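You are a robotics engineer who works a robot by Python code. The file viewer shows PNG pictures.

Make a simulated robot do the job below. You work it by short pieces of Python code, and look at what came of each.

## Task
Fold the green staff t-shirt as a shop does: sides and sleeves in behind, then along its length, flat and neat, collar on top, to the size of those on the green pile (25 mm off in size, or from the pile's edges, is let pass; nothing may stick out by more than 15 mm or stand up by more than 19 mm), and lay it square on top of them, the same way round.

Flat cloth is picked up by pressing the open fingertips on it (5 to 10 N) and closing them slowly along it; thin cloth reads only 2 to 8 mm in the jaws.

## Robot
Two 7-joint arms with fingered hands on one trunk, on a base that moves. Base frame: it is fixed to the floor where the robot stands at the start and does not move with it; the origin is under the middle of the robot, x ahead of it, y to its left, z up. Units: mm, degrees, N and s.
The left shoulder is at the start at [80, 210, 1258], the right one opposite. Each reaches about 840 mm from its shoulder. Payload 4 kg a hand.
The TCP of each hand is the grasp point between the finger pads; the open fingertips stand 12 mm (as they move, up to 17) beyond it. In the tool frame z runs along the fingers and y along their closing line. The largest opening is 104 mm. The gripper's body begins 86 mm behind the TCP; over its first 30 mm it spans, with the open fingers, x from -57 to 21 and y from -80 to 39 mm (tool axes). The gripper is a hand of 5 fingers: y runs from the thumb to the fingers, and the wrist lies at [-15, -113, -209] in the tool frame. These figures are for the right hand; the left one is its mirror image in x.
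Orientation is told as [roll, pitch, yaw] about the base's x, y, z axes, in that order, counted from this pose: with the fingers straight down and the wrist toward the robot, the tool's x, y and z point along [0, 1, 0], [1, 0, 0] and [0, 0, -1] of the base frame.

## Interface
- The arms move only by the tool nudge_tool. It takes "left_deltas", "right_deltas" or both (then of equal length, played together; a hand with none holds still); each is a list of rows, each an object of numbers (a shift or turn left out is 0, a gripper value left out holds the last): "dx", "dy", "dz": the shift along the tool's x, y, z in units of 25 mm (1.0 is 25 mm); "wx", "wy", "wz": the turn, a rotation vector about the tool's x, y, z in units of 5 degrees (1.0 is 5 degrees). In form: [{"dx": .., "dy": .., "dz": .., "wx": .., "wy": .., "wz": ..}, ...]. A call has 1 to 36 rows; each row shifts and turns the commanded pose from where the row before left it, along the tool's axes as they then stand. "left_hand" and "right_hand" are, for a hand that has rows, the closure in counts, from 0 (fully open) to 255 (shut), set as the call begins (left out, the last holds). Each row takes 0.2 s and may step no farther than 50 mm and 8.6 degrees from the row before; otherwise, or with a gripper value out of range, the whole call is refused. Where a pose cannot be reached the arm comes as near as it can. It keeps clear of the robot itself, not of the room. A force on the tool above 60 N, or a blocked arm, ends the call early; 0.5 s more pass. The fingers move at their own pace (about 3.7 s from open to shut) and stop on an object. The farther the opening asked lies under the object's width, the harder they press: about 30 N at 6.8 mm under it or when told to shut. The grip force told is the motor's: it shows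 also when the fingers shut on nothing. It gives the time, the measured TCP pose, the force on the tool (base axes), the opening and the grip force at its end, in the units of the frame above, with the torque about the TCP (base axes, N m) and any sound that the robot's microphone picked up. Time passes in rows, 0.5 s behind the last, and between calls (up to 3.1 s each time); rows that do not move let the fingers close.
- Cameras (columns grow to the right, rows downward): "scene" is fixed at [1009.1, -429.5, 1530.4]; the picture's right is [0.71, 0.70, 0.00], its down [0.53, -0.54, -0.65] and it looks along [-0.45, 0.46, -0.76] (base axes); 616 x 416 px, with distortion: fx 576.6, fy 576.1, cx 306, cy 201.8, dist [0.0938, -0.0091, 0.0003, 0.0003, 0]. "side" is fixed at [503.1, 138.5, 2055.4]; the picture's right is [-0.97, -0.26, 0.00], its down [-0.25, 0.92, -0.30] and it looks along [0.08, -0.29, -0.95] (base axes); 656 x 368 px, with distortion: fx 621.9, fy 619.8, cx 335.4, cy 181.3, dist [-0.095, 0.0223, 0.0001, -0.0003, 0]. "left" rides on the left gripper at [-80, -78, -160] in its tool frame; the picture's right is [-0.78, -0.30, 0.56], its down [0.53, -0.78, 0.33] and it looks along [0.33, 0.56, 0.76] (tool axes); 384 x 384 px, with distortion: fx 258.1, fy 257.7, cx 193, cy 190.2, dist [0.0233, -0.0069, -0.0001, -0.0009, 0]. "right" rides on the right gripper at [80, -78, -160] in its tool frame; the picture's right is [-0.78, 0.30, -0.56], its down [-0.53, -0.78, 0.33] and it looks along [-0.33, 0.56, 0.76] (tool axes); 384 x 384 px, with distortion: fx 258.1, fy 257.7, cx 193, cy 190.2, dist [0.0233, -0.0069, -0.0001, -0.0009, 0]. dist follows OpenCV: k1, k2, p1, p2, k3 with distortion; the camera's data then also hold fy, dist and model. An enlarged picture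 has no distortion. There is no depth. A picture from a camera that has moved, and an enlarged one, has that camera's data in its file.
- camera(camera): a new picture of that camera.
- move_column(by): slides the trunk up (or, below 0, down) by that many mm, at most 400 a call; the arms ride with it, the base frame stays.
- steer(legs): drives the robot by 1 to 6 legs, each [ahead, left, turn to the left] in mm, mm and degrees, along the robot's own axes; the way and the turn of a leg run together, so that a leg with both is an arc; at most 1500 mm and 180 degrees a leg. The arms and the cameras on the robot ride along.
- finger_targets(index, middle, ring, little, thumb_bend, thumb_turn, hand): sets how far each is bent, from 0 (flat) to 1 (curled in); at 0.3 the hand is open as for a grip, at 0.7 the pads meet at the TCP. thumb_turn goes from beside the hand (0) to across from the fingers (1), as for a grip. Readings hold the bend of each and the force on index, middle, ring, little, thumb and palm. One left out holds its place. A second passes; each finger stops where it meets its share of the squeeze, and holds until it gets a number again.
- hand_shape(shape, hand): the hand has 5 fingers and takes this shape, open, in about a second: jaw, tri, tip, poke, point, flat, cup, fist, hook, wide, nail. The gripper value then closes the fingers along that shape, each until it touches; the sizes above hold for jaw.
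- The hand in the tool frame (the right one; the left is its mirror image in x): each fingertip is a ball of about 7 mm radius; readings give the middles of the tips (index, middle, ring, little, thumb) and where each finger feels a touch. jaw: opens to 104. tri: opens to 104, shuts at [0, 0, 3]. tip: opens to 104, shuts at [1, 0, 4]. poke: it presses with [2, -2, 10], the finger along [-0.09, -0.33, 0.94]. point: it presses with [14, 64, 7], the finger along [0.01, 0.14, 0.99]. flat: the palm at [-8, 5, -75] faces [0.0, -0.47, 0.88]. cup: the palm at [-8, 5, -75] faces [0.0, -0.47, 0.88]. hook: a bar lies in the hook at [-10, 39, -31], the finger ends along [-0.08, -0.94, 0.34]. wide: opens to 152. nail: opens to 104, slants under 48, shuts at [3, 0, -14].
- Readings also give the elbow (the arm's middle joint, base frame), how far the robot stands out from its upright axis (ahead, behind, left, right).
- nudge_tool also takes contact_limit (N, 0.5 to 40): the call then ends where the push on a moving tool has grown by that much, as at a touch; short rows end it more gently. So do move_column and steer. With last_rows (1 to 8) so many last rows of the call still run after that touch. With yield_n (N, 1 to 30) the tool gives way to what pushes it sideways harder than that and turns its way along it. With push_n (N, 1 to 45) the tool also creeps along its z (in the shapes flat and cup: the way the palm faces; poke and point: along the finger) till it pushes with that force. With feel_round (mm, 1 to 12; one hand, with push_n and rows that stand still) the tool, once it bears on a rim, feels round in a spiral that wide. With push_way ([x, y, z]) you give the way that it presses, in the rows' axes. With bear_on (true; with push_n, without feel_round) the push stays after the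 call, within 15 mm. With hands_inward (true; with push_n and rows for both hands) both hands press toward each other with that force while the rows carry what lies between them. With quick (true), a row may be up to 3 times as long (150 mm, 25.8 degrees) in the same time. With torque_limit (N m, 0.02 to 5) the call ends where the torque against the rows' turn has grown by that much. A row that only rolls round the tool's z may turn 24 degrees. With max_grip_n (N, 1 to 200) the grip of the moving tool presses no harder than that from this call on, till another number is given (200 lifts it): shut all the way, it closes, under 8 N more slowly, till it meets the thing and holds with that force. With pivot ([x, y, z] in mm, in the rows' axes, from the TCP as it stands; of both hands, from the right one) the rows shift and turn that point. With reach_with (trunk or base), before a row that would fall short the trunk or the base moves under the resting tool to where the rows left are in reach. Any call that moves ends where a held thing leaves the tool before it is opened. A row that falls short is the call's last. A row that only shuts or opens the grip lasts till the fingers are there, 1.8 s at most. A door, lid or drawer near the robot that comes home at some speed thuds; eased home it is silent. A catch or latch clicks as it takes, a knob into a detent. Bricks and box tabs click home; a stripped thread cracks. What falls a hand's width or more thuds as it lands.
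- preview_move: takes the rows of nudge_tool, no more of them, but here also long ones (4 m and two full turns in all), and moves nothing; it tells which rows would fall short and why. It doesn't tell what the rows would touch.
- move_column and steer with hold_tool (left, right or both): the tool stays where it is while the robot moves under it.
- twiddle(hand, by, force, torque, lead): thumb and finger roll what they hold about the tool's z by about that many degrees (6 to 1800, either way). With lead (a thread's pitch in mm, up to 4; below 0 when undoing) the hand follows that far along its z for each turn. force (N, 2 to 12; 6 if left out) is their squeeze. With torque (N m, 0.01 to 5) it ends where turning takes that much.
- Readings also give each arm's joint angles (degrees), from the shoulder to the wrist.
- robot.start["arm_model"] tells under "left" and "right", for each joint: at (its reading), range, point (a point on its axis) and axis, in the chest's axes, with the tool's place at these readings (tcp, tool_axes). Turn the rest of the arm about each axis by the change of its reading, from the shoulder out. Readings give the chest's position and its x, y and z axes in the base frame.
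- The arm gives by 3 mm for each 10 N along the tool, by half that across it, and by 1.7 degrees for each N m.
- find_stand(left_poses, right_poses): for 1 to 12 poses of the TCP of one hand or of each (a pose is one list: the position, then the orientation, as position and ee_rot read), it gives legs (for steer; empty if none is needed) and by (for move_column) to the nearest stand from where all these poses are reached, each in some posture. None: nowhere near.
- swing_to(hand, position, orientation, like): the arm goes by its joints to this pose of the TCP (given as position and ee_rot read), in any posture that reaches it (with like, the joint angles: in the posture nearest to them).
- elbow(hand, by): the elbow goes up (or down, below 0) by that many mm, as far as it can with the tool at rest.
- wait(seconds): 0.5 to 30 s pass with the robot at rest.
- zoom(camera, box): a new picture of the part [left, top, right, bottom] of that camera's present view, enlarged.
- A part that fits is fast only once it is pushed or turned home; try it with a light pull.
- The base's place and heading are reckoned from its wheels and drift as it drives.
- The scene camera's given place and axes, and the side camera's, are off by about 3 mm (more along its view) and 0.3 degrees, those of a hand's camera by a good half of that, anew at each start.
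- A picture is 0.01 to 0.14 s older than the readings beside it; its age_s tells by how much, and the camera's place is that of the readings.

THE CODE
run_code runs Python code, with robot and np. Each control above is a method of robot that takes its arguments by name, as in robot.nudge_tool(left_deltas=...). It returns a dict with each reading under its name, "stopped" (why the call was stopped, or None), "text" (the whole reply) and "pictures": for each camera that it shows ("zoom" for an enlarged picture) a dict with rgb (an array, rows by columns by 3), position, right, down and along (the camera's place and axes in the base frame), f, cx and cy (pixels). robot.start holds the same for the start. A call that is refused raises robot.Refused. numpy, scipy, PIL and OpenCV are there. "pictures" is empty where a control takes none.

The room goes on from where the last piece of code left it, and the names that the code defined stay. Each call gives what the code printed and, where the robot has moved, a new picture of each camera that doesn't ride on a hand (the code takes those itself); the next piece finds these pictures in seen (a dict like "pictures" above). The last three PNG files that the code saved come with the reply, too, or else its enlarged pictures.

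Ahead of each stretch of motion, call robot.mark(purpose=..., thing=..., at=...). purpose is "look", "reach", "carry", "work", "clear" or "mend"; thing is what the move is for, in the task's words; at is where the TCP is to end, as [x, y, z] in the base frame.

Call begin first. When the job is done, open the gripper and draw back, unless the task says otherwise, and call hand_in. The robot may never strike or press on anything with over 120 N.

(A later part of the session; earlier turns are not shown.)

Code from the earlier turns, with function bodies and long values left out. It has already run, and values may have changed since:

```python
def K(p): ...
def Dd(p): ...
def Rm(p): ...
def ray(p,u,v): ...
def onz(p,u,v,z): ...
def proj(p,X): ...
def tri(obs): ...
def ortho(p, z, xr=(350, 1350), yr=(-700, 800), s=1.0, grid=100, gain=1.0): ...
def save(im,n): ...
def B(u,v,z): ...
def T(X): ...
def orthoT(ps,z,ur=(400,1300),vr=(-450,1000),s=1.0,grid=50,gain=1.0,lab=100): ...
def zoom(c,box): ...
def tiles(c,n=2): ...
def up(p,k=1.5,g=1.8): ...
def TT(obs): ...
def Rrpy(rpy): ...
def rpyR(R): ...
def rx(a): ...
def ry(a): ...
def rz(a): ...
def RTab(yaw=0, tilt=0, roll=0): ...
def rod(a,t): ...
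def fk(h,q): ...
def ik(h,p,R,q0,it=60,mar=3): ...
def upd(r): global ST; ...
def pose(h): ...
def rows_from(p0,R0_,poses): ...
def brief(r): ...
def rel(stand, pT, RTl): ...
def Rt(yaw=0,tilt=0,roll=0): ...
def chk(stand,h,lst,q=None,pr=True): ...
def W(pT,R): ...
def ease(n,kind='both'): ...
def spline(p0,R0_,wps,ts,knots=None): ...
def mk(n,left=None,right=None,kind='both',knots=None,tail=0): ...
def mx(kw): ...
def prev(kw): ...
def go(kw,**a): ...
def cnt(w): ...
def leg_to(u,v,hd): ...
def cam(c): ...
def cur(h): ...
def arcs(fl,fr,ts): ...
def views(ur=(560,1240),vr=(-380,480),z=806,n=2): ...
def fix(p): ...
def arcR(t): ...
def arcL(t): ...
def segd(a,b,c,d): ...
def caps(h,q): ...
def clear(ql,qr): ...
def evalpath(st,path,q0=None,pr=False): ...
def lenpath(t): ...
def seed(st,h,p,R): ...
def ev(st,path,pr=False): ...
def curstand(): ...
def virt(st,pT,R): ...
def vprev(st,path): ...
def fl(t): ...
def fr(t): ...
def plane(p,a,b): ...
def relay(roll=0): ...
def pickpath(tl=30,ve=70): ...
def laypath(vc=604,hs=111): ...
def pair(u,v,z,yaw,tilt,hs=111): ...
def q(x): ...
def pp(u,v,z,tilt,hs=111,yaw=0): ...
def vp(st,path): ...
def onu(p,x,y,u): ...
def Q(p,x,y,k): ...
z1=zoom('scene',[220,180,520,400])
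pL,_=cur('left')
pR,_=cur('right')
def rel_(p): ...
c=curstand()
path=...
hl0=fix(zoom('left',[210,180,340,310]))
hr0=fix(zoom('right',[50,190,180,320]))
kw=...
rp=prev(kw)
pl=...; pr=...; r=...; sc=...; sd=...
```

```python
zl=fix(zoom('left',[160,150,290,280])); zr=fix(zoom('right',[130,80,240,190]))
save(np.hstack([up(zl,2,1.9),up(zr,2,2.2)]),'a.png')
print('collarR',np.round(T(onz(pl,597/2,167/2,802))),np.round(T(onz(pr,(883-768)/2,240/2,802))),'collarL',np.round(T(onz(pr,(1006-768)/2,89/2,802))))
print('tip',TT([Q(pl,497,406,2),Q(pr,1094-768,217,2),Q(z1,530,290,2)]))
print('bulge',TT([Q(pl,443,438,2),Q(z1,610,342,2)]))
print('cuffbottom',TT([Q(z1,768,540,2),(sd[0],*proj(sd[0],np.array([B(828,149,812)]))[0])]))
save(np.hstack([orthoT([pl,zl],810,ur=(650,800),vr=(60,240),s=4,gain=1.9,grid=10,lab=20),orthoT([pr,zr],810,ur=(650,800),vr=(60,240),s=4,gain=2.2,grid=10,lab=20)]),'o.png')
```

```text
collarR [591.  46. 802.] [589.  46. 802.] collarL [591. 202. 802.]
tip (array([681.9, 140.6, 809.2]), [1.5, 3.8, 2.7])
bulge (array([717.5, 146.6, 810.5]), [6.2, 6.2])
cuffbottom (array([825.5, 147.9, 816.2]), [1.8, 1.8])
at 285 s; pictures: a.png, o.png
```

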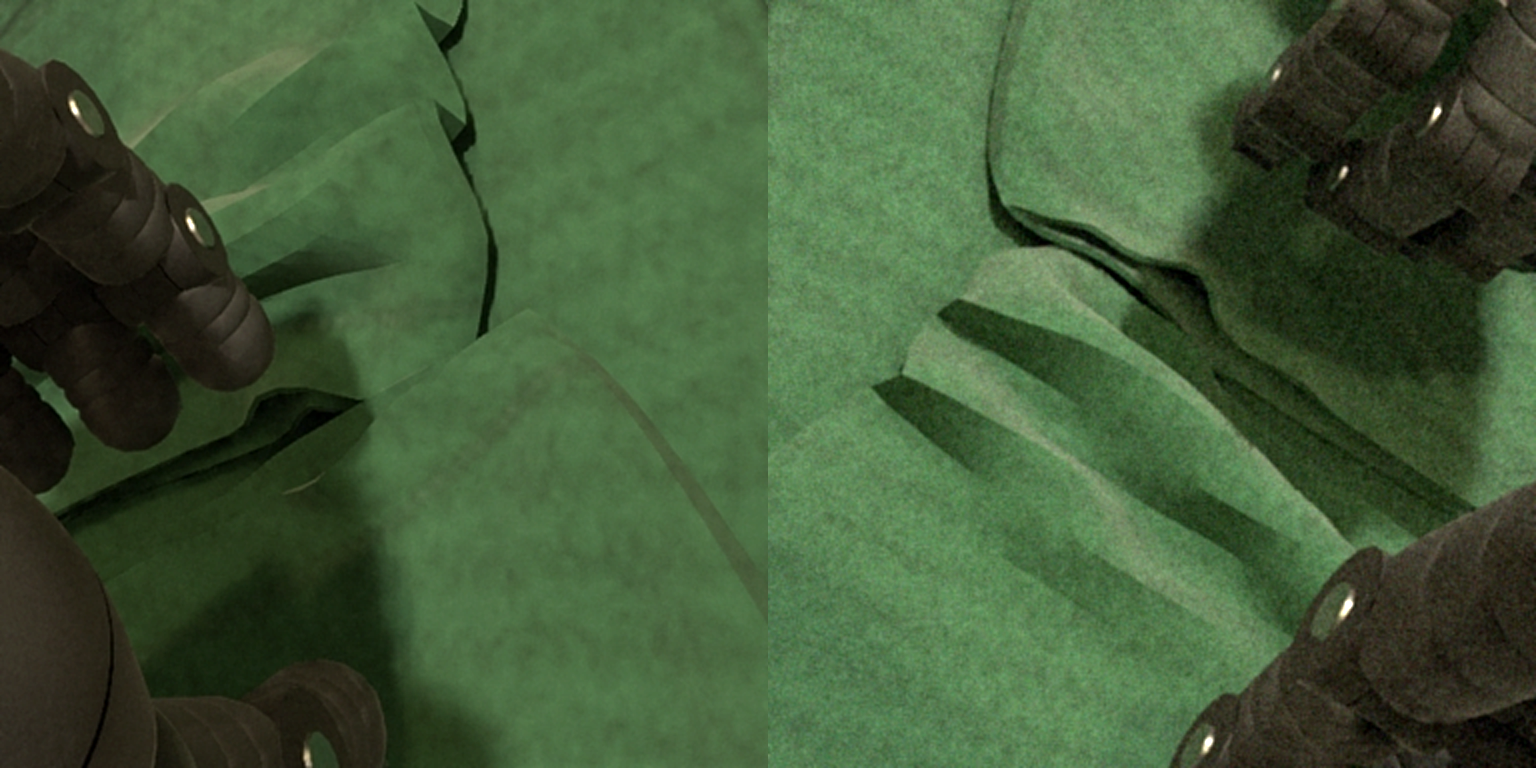

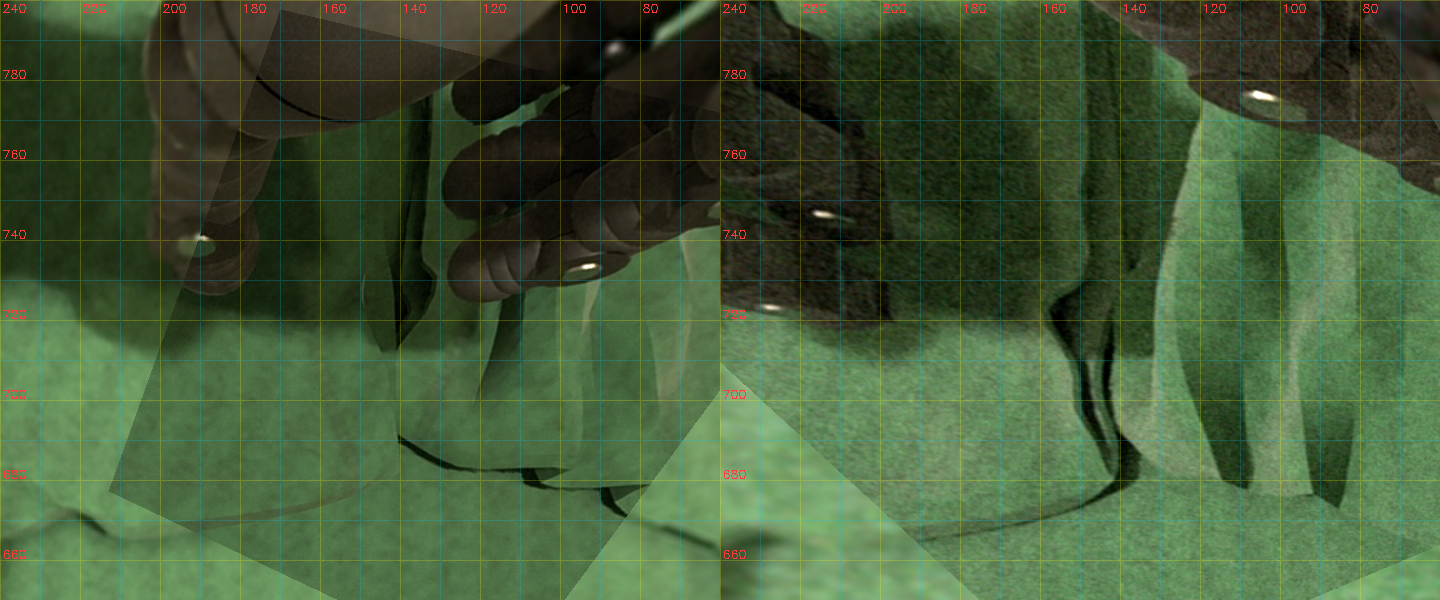

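```python
OFF=np.array([7.,5.,0.])
robot.mark(purpose='mend',thing='green t-shirt, left sleeve near its tip',at=W((703,176,819),Rt())[0].tolist())
kw=mk(17,left=[W((690,172,850),Rt(0,2)),W((685,172,832),Rt(12,2))],right=[W((695,-85,900),Rt(0,2)),W((690,-90,900),Rt(-12,2))])
rp=prev(kw)
if 'every row is in reach' in rp['text']:
    r=go(kw)
    zl=fix(zoom('left',[150,150,310,310])); pr=fix(cam('right'))
    save(np.hstack([up(zl,2,1.9),up(pr,2,1.6)]),'a.png')
    save(orthoT([zl],808,ur=(630,760),vr=(100,240),s=5,gain=1.9,grid=10,lab=20),'o.png')
    print(r['left_fingertips'])
```

```text
left_deltas 17 max mm 6.9 max deg 7.9
right_deltas 17 max mm 4.1 max deg 7.9
every row is in reach
left fingertips at the last pose, as now bent (base frame): [[741.0, 3.0, 828.0], [741.0, 20.0, 828.0], [742.0, 37.0, 833.0], [743.0, 51.0, 845.0], [688.0, 10.0, 827.0]]
right fingertips at the last pose, as now bent (base frame): [[683.0, -252.0, 897.0], [676.0, -267.0, 897.0], [669.0, -283.0, 901.0], [664.0, -296.0, 913.0], [633.0, -234.0, 896.0]]
stopped None t 289.4 base [246.5, 90.2, -13.6] chest [249.8, 86.4, 1254.2]
left T [692.6 177.2 831.8] rpyT [ 0.1 -2.  11.9] F [ 1.5 -1.2  0.2] w 38.2 g 0.0 ff [0.0, 0.1, 0.0, 0.0, 0.1, 0.0] q [11.8, 74.8, -122.3, 91.0, 31.2, -72.9, 117.9] elb [ 583.  428. 1186.]
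right T [697.  -84.5 900. ] rpyT [  0.1  -2.1 -12. ] F [-0.   0.1 -0.2] w 36.3 g 0.2 ff [0.0, 0.1, 0.0, 0.1, 0.0, 0.0] q [-44.5, 9.8, 50.2, 109.9, -10.1, -76.8, 2.6] elb [316. -30. 956.]
[[-5.8, 26.2, 3.9], [10.9, 25.8, 4.5], [28.3, 26.8, 0.2], [42.1, 28.2, -11.4], [-0.1, -26.8, 3.4]]
at 289 s; pictures: scene, side, a.png, o.png
```

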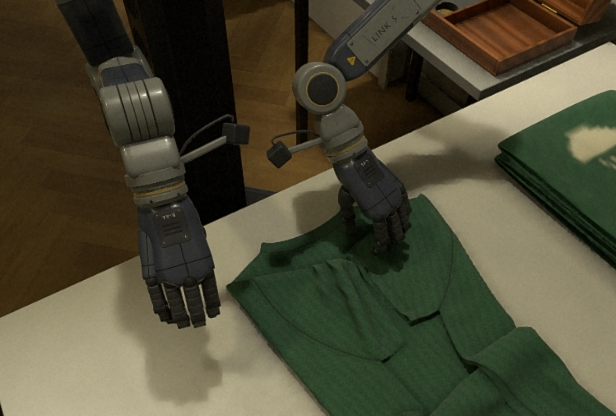

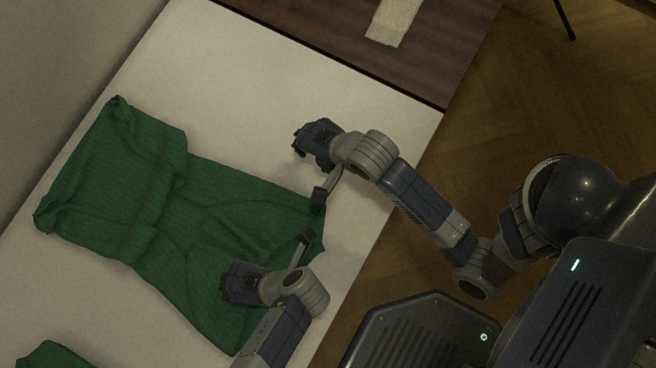

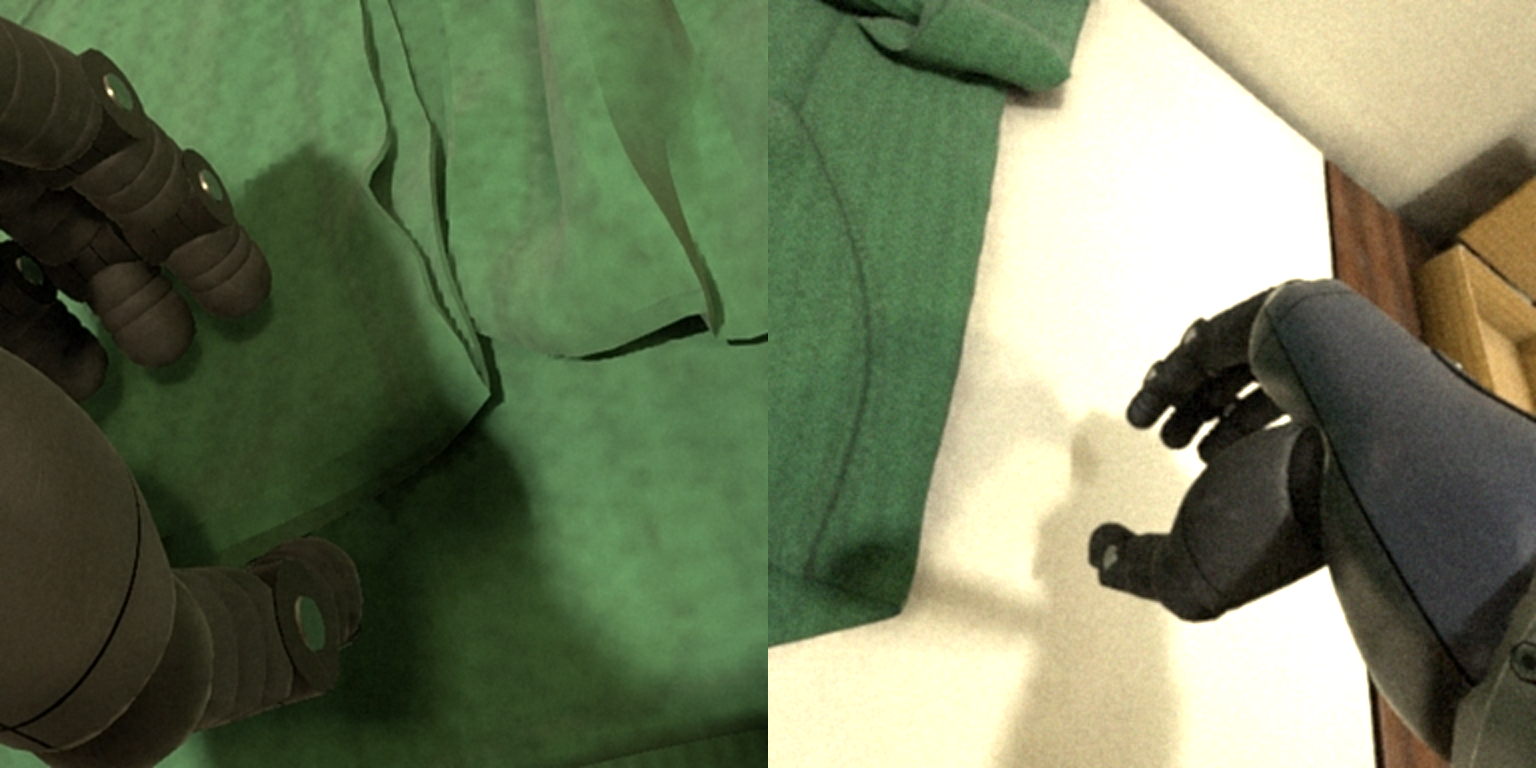

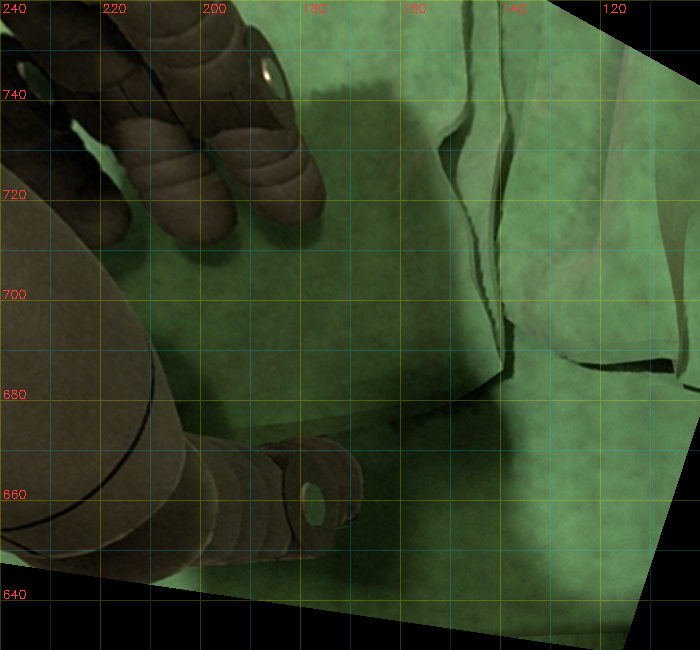

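```python
r=go(mk(4,left=[W((686,171,819),Rt(12,2))],tail=1))
r=go(mk(7,left=[W((703,174.7,818.5),Rt(12,2))],kind='lin',tail=3),left_hand=255)
print(r['left_fingertips'])
zl=fix(zoom('left',[150,150,310,310]))
r=go(mk(6,left=[W((708,182,860),Rt(12,2))]))
zl2=fix(zoom('left',[120,120,360,360]))
save(np.hstack([up(zl,2,1.9),up(zl2,2,1.9)]),'a.png')
save(up(zoom('scene',[270,160,480,360]),2,2.6),'b.png')
```

```text
stopped None t 290.5 base [246.5, 90.2, -13.6] chest [249.8, 86.4, 1254.4]
left T [692.8 176.2 819.2] rpyT [ 0.1 -2.  11.9] F [2.5 0.1 0.7] w 38.2 g 0.1 ff [0.0, 0.1, 0.1, 0.1, 0.0, 0.0] q [10.9, 73.6, -123.6, 89.0, 30.4, -71.6, 119.0] elb [ 583.  423. 1181.]
right T [696.9 -84.5 899.9] rpyT [  0.1  -2.1 -12. ] F [ 0.   0.  -0.2] w 36.3 g 0.1 ff [0.1, 0.0, 0.1, 0.1, 0.0, 0.0] q [-44.5, 9.8, 50.2, 109.9, -10.1, -76.8, 2.7] elb [316. -30. 957.]
stopped None t 293.0 base [246.5, 90.2, -13.6] chest [249.8, 86.4, 1254.4]
left T [710.5 179.5 818.7] rpyT [ 0.1 -1.9 12.4] F [0.2 0.1 1.9] w 0.0 g 30.0 ff [0.0, 0.0, 0.0, 0.1, 0.0, 0.1] q [11.3, 73.7, -122.7, 86.1, 31.3, -69.5, 116.5] elb [ 582.  425. 1181.]
right T [696.9 -84.5 899.9] rpyT [  0.1  -2.1 -12. ] F [-0.2 -0.  -0.1] w 36.3 g 0.2 ff [0.0, 0.1, 0.1, 0.1, 0.0, 0.0] q [-44.5, 9.8, 50.2, 109.9, -10.1, -76.8, 2.6] elb [316. -30. 957.]
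[[-6.1, 3.7, 4.9], [12.5, -2.8, 2.9], [28.5, -1.2, -0.1], [42.8, 2.0, -12.2], [0.5, -6.5, 4.4]]
stopped None t 294.7 base [246.5, 90.2, -13.6] chest [249.9, 86.4, 1254.4]
left T [714.8 187.5 860. ] rpyT [-0.2 -2.3 12. ] F [ 0.4  0.9 -0.5] w 0.0 g 29.9 ff [0.0, 0.1, 0.0, 0.0, 0.1, 0.0] q [14.3, 79.4, -120.6, 92.1, 34.8, -71.2, 114.4] elb [ 584.  442. 1209.]
right T [697.  -84.5 899.9] rpyT [  0.1  -2.1 -12. ] F [-0.2 -0.3  0.6] w 36.3 g 0.1 ff [0.0, 0.0, 0.0, 0.1, 0.0, 0.0] q [-44.5, 9.8, 50.2, 109.9, -10.1, -76.8, 2.7] elb [316. -30. 957.]
at 295 s; pictures: scene, side, a.png, b.png
```

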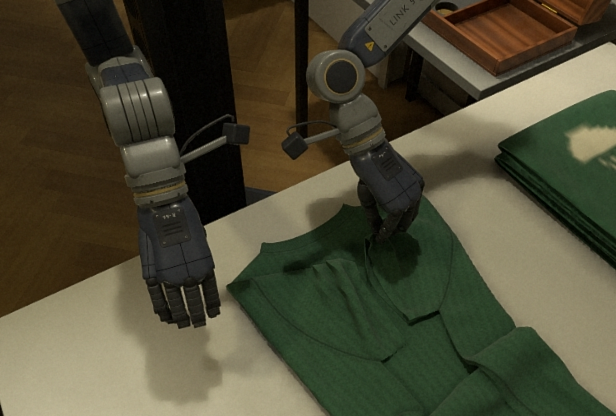

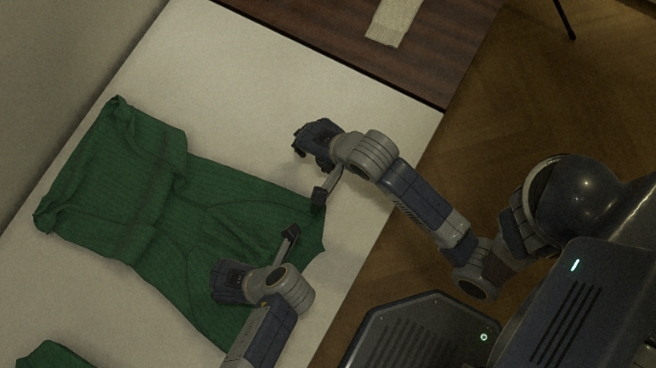

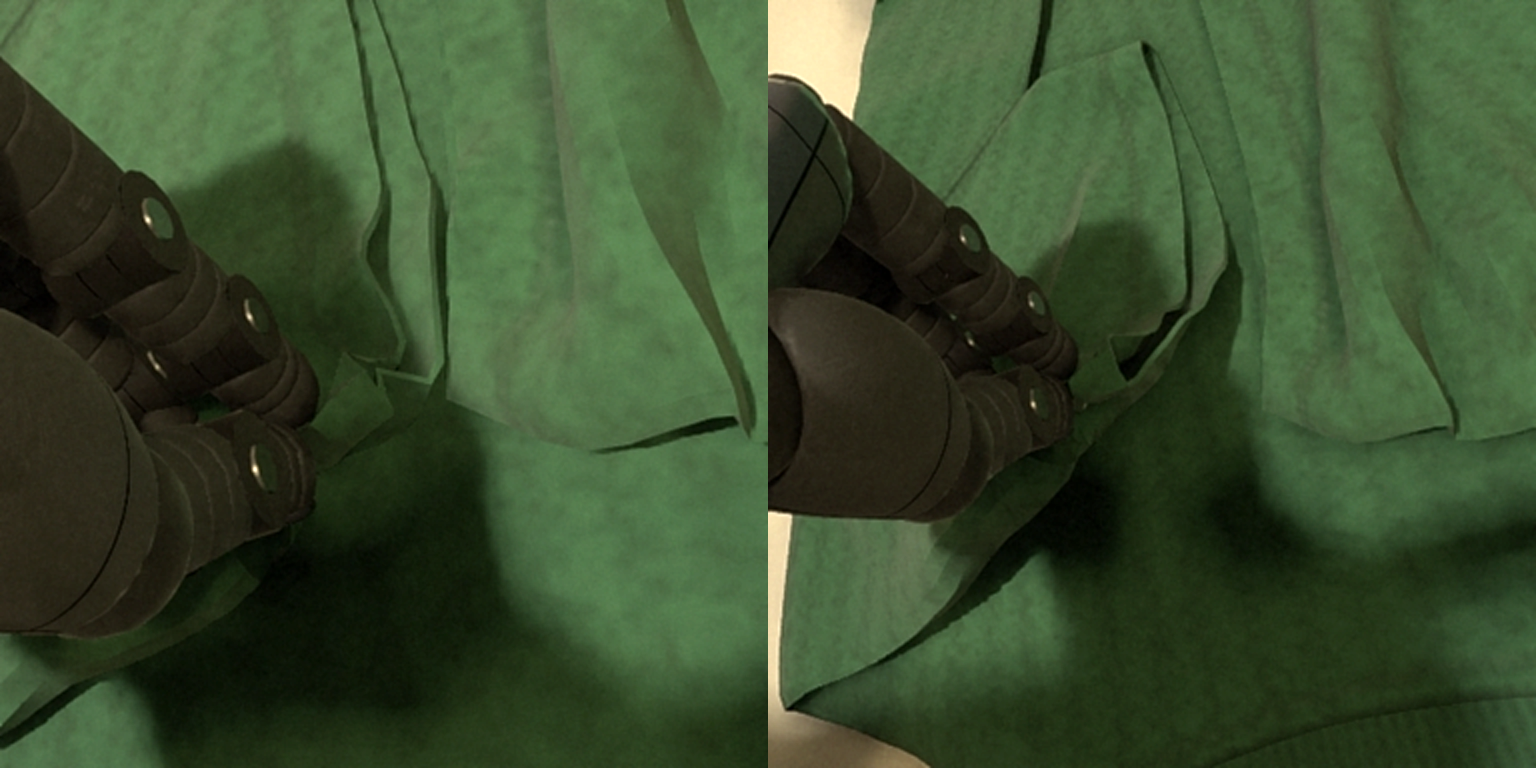

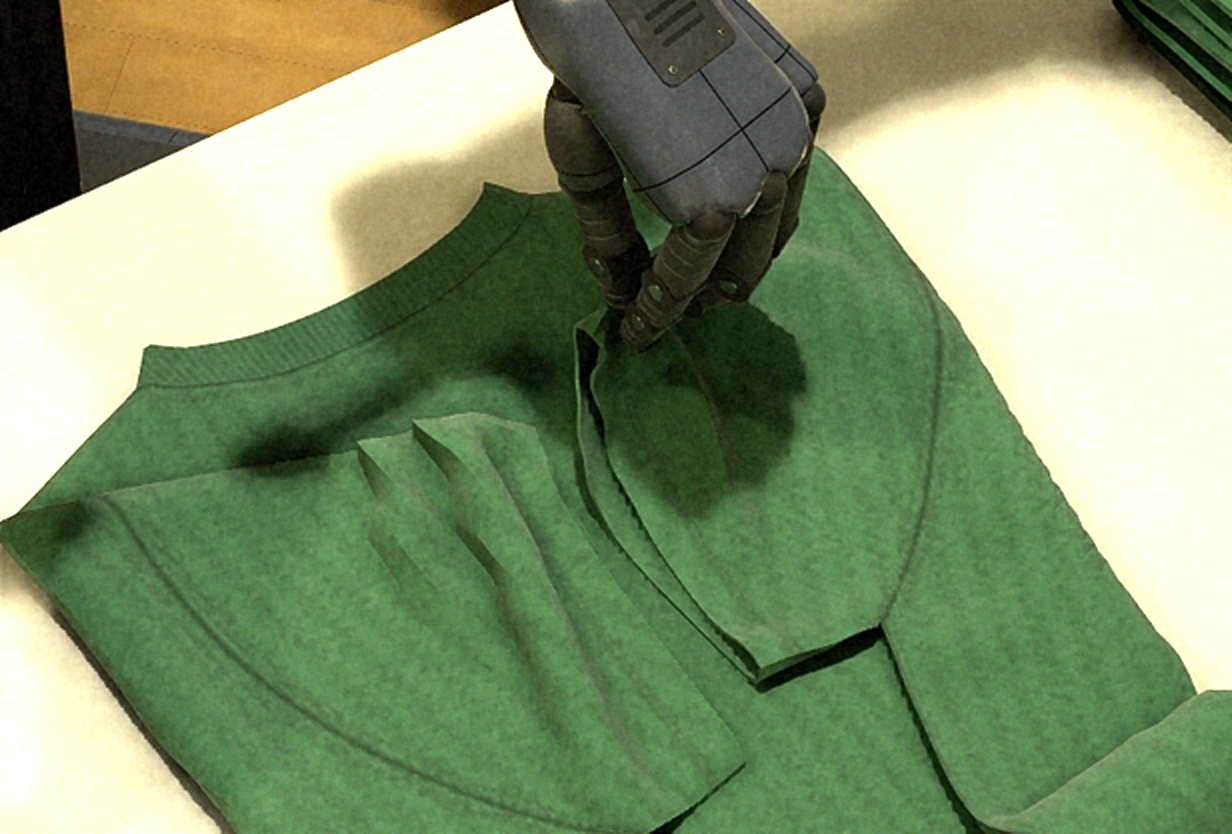

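```python
robot.mark(purpose='mend',thing='green t-shirt, right sleeve near its tip',at=W((715,121,819),Rt())[0].tolist())
kw=mk(16,left=[W((725,260,925),Rt(8,2)),W((735,355,925),Rt(5,2))],right=[W((694,20,885),Rt(-12,2)),W((697,125,834),Rt(-12,2))])
rp=prev(kw)
if 'every row is in reach' in rp['text']:
    r=go(kw)
    zr=fix(zoom('right',[74,150,234,310])); pl=fix(cam('left'))
    save(np.hstack([up(pl,2,1.6),up(zr,2,2.0)]),'a.png')
    save(orthoT([zr],808,ur=(630,760),vr=(60,200),s=5,gain=2.0,grid=10,lab=20),'o.png')
    print(r['right_fingertips'])
```

```text
left_deltas 16 max mm 15.8 max deg 0.7
right_deltas 16 max mm 18.9 max deg 0.0
every row is in reach
left fingertips at the last pose, as now bent (base frame): [[810.0, 168.0, 920.0], [804.0, 188.0, 921.0], [809.0, 203.0, 924.0], [814.0, 217.0, 936.0], [800.0, 176.0, 921.0]]
right fingertips at the last pose, as now bent (base frame): [[741.0, -45.0, 830.0], [734.0, -61.0, 830.0], [727.0, -76.0, 834.0], [722.0, -89.0, 846.0], [691.0, -28.0, 829.0]]
stopped None t 299.3 base [246.5, 90.2, -13.6] chest [250.1, 87.9, 1255.0]
left T [741.8 359.7 924.9] rpyT [ 0.  -1.6  5.1] F [ 1.7 -0.1  1.2] w 0.0 g 30.2 ff [0.0, 0.1, 0.0, 0.1, 0.0, 0.0] q [46.7, 96.0, -123.0, 103.1, 40.0, -46.5, 91.7] elb [ 492.  580. 1297.]
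right T [704.3 129.9 832.9] rpyT [ -0.1  -2.1 -12.1] F [-2.  -0.7  2. ] w 36.3 g 0.1 ff [0.0, 0.1, 0.1, 0.0, 0.0, 0.0] q [-65.6, 18.1, 37.3, 86.1, -36.3, -70.2, 41.7] elb [320.   8. 965.]
[[6.5, 26.2, 3.8], [-11.0, 26.2, 4.0], [-28.3, 27.3, 0.4], [-40.8, 28.1, -12.3], [-0.8, -26.9, 2.6]]
at 299 s; pictures: scene, side, a.png, o.png
```

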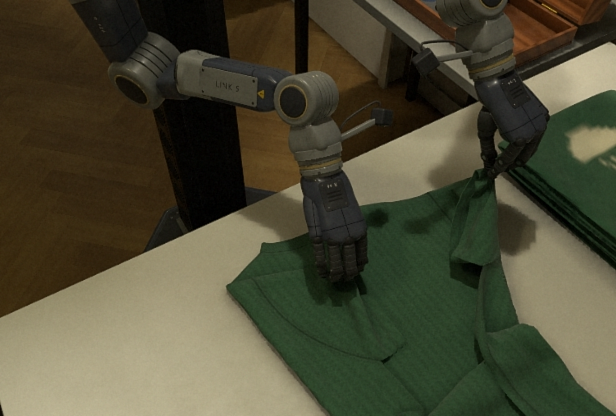

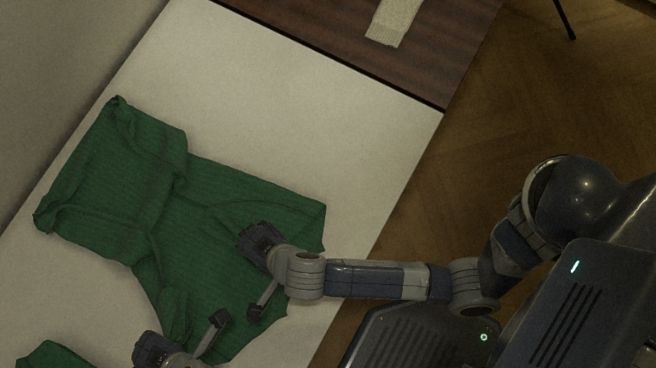

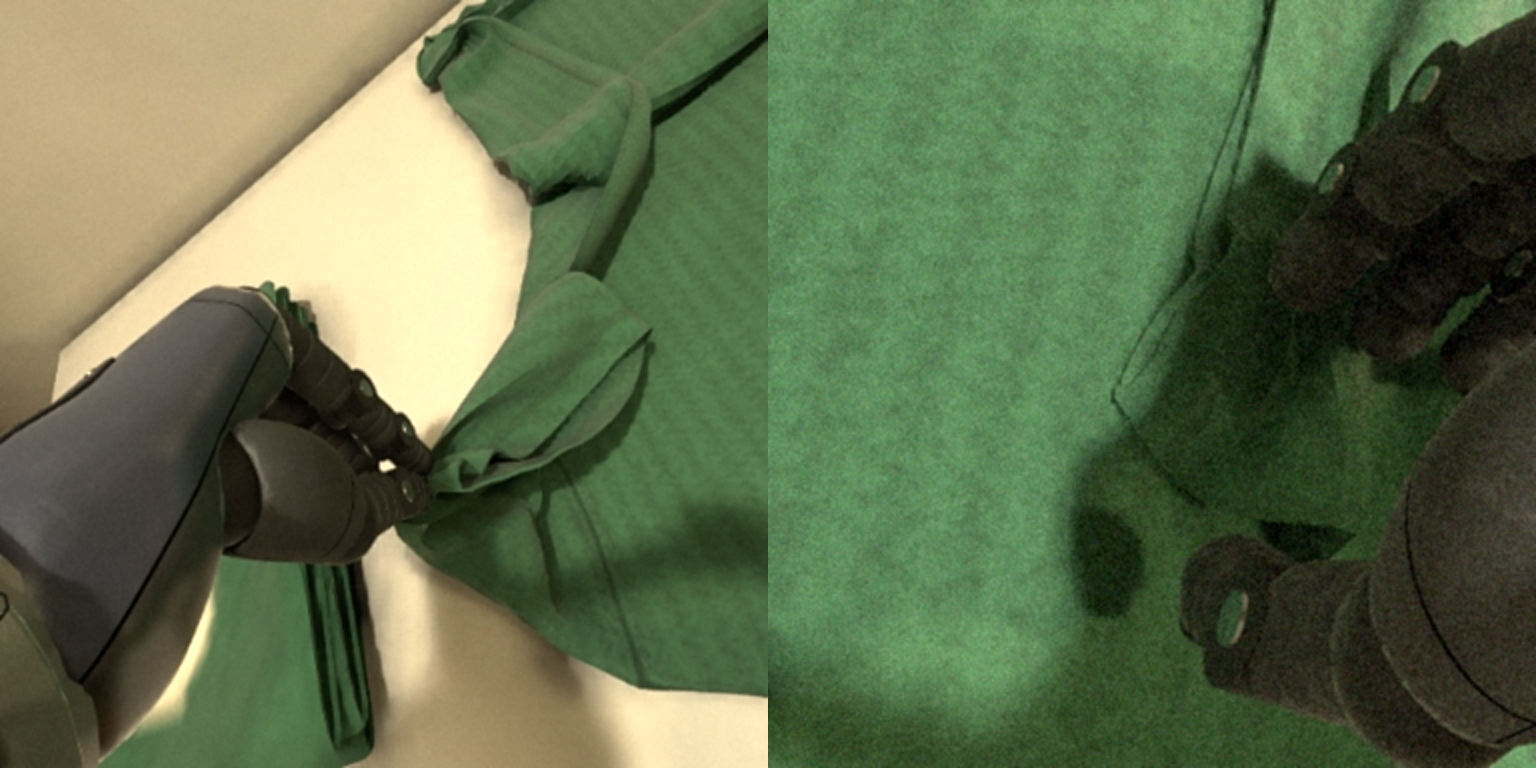

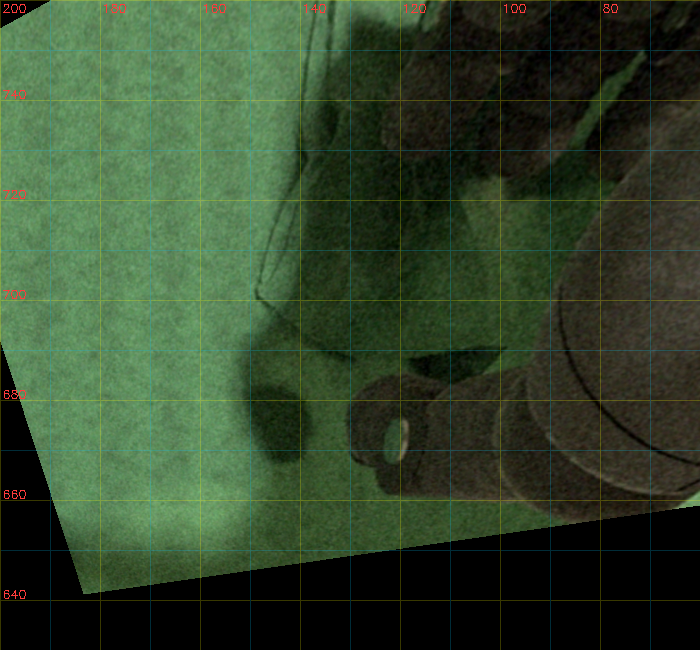

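```python
r=go(mk(4,right=[W((698,124,819.3),Rt(-12,2))],tail=1))
r=go(mk(7,right=[W((715,120.4,818.5),Rt(-12,2))],kind='lin',tail=3),right_hand=255)
print(r['right_fingertips'])
zr=fix(zoom('right',[74,150,234,310]))
robot.mark(purpose='mend',thing='green t-shirt, right side and sleeve drawn in',at=W((780,183,826),Rt())[0].tolist())
r=go(mk(10,right=[W((724,122,850),Rt(-16,2)),W((762,145,862),Rt(-27,2))]))
zr2=fix(cam('right'))
save(np.hstack([up(zr,2,1.9),up(zr2,2,1.7)]),'a.png')
def ov(z=810,ur=(560,1200),vr=(-100,380),nm='b.png',s=1.6):
    global sd,sc
    sd=tiles('side',2); sc=tiles('scene',2)
    save(np.hstack([orthoT(sd,z,ur=ur,vr=vr,s=s,gain=2.3),orthoT(sc,z,ur=ur,vr=vr,s=s,gain=2.3)]),nm)
ov(ur=(560,1040))
```

```text
stopped None t 301.0 base [246.5, 90.2, -13.6] chest [250.1, 87.8, 1255.0]
left T [741.9 359.6 924.9] rpyT [ 0.  -1.6  5.1] F [1.8 0.1 1.1] w 0.0 g 30.3 ff [0.1, 0.0, 0.0, 0.1, 0.2, 0.0] q [46.7, 96.0, -123.0, 103.0, 40.0, -46.5, 91.7] elb [ 492.  580. 1297.]
right T [705.1 128.7 819.4] rpyT [ -0.1  -2.1 -12.1] F [-1.3 -0.5  1. ] w 36.3 g 0.1 ff [0.0, 0.0, 0.0, 0.0, 0.0, 0.1] q [-65.3, 17.3, 37.3, 84.2, -36.3, -68.1, 43.0] elb [319.   5. 964.]
stopped None t 303.5 base [246.5, 90.2, -13.6] chest [250.0, 87.9, 1255.0]
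left T [741.8 359.7 924.9] rpyT [ 0.  -1.6  5.1] F [1.7 0.1 1.2] w 0.0 g 30.0 ff [0.1, 0.0, 0.0, 0.1, 0.1, 0.0] q [46.7, 96.0, -123.0, 103.0, 40.0, -46.5, 91.7] elb [ 492.  580. 1297.]
right T [722.  125.3 818.7] rpyT [ -0.1  -2.1 -12.1] F [-1.6 -0.5  3.2] w 0.0 g 29.8 ff [0.0, 0.0, 0.0, 0.0, 0.0, 0.1] q [-62.4, 19.8, 37.6, 81.4, -36.5, -66.2, 40.6] elb [329.  16. 967.]
[[6.6, -1.5, 1.7], [-13.1, 6.3, 5.2], [-28.1, -1.6, 0.3], [-42.7, 1.1, -11.2], [-3.8, -1.7, 2.7]]
stopped None t 306.0 base [246.5, 90.2, -13.6] chest [250.6, 88.1, 1255.0]
left T [742.  359.8 924.8] rpyT [ 0.  -1.6  5.1] F [1.7 0.1 1.2] w 0.0 g 29.8 ff [0.0, 0.0, 0.0, 0.1, 0.0, 0.1] q [46.7, 96.0, -123.0, 103.1, 40.0, -46.6, 91.7] elb [ 492.  580. 1297.]
right T [769.7 149.7 861.9] rpyT [ -0.1  -2.  -26.9] F [-3.2  0.   0.9] w 0.0 g 29.9 ff [0.0, 0.1, 0.1, 0.0, 0.1, 0.1] q [-56.8, 36.8, 35.5, 67.9, -51.0, -73.8, 52.7] elb [ 380.   78. 1005.]
at 306 s; pictures: scene, side, a.png, b.png
```

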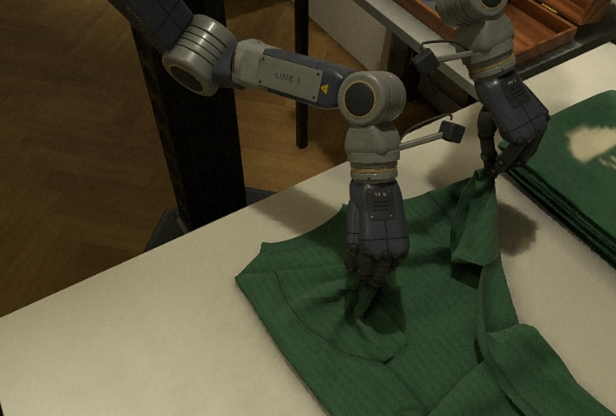

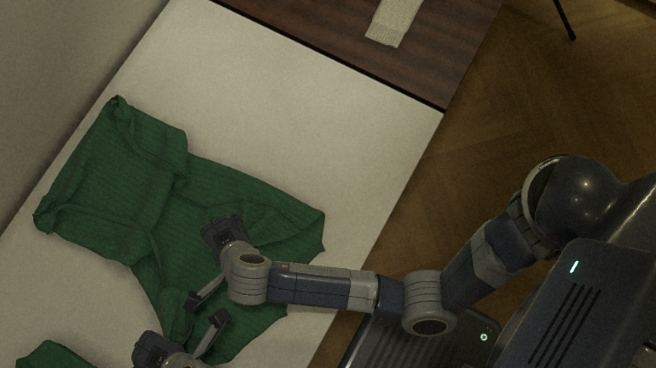

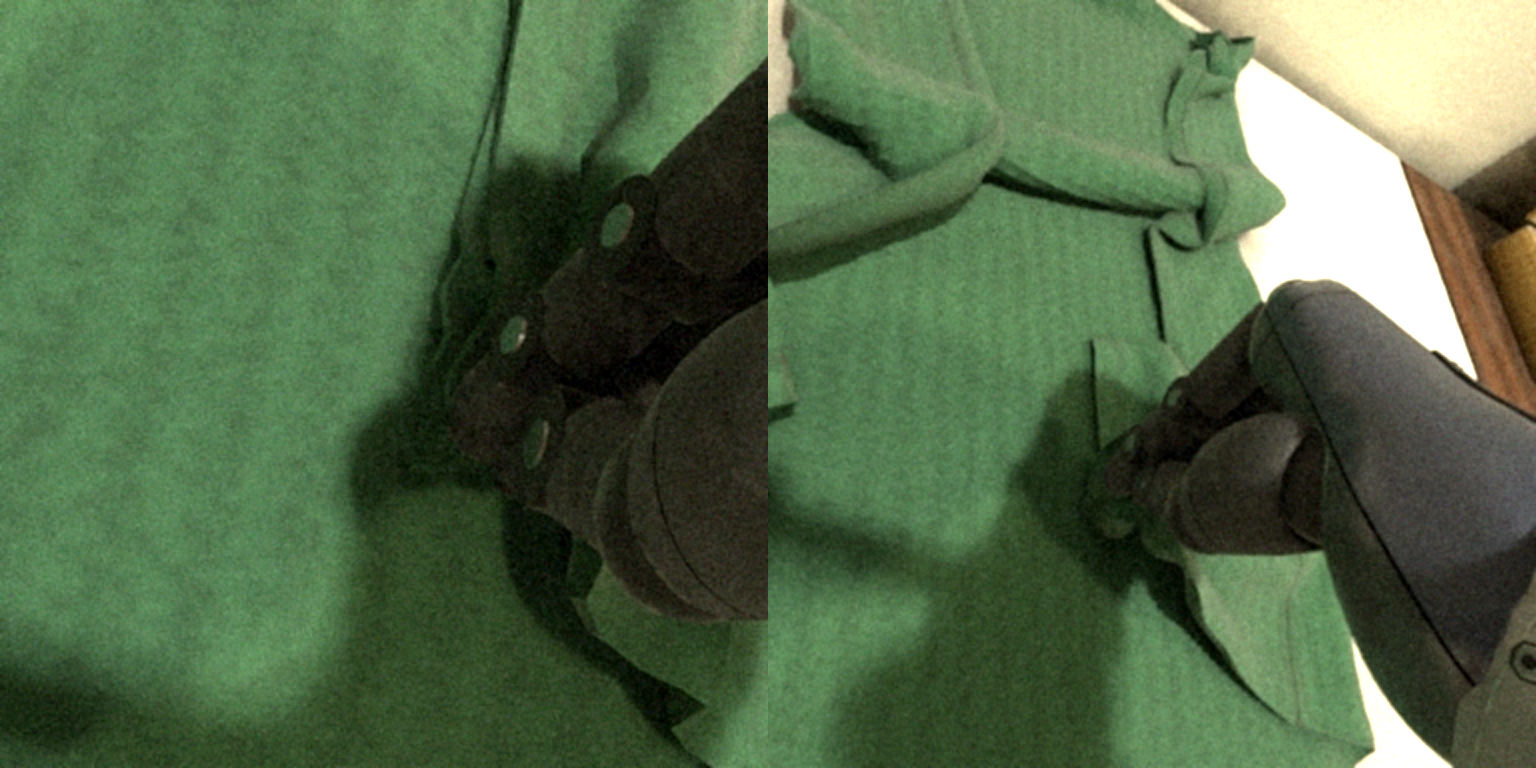

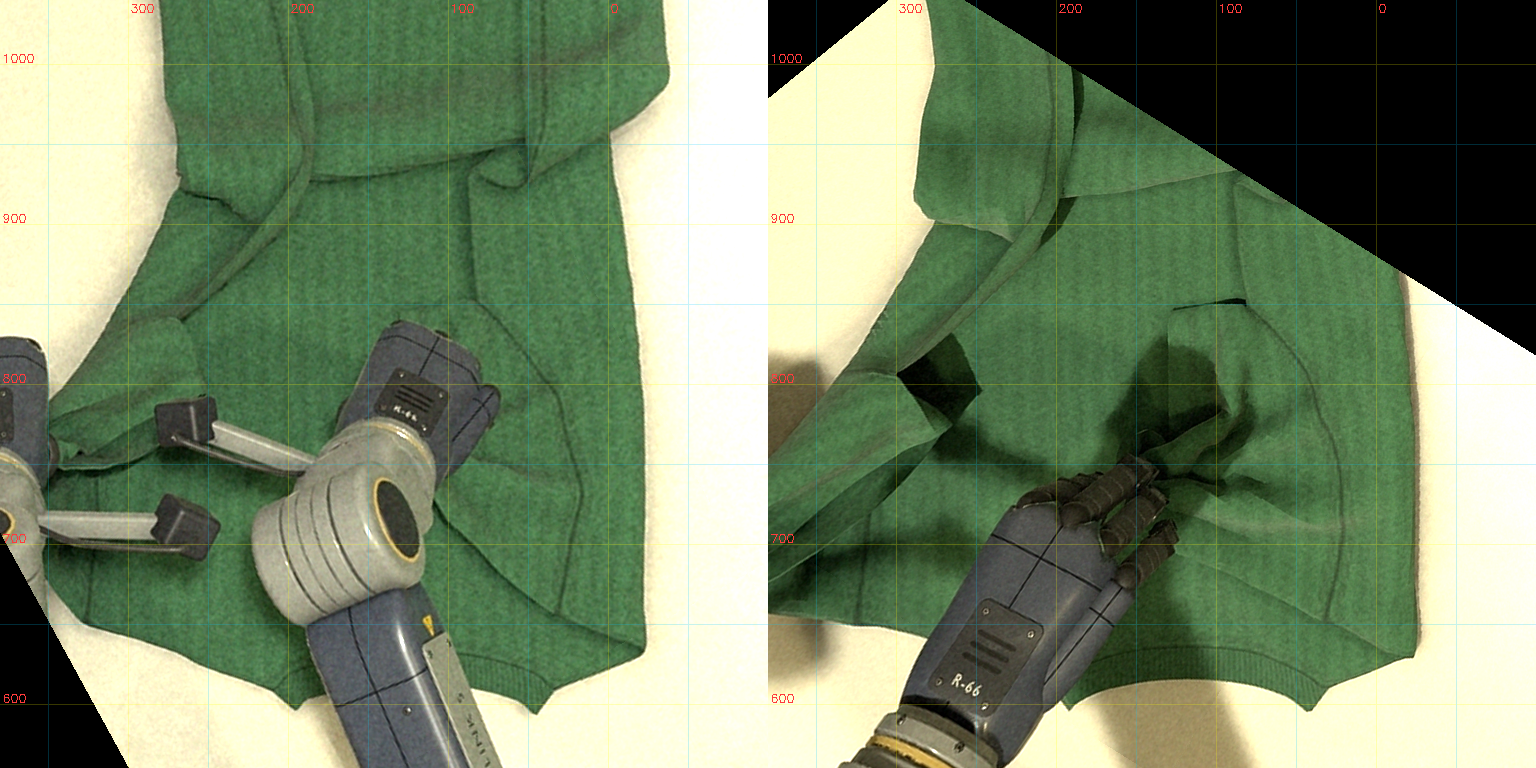

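```python
r=go(mk(7,right=[W((760,160,838),Rt(-31,2)),W((756,170,819.5),Rt(-33,2))]))
r=go(dict(right_deltas=[{} for _ in range(8)]),right_hand=cnt(46))
zr=fix(zoom('right',[40,120,260,340])); save(up(zr,2,2.0),'a.png')
ov(ur=(560,1040))
save(up(zoom('scene',[270,200,480,380]),2,2.8),'c.png')
```

```text
stopped None t 307.8 base [246.5, 90.2, -13.6] chest [250.4, 88.1, 1255.0]
left T [741.8 359.7 924.9] rpyT [ 0.  -1.6  5.1] F [1.7 0.  1.2] w 0.0 g 30.1 ff [0.1, 0.0, 0.0, 0.0, 0.1, 0.1] q [46.7, 96.0, -123.0, 103.1, 40.0, -46.6, 91.7] elb [ 492.  580. 1297.]
right T [762.2 176.3 820.2] rpyT [  0.2  -2.  -33.1] F [-2.5 -1.4  2.9] w 0.0 g 29.5 ff [0.0, 0.0, 0.1, 0.0, 0.0, 0.0] q [-57.2, 39.0, 34.2, 55.5, -56.4, -72.3, 68.6] elb [ 386.   86. 1011.]
stopped None t 310.4 base [246.5, 90.2, -13.6] chest [250.5, 88.2, 1255.0]
left T [741.9 359.7 924.9] rpyT [ 0.  -1.6  5.1] F [1.8 0.  1. ] w 0.0 g 30.4 ff [0.0, 0.1, 0.0, 0.1, 0.0, 0.1] q [46.7, 96.0, -123.0, 103.1, 40.0, -46.6, 91.7] elb [ 492.  580. 1297.]
right T [762.2 175.9 819.8] rpyT [  0.1  -1.9 -33.1] F [-2.4 -1.1  2.2] w 46.4 g 0.1 ff [0.0, 0.1, 0.1, 0.1, 0.0, 0.1] q [-57.2, 38.9, 34.2, 55.5, -56.4, -72.3, 68.5] elb [ 386.   86. 1011.]
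at 310 s; pictures: scene, side, a.png, b.png, c.png
```

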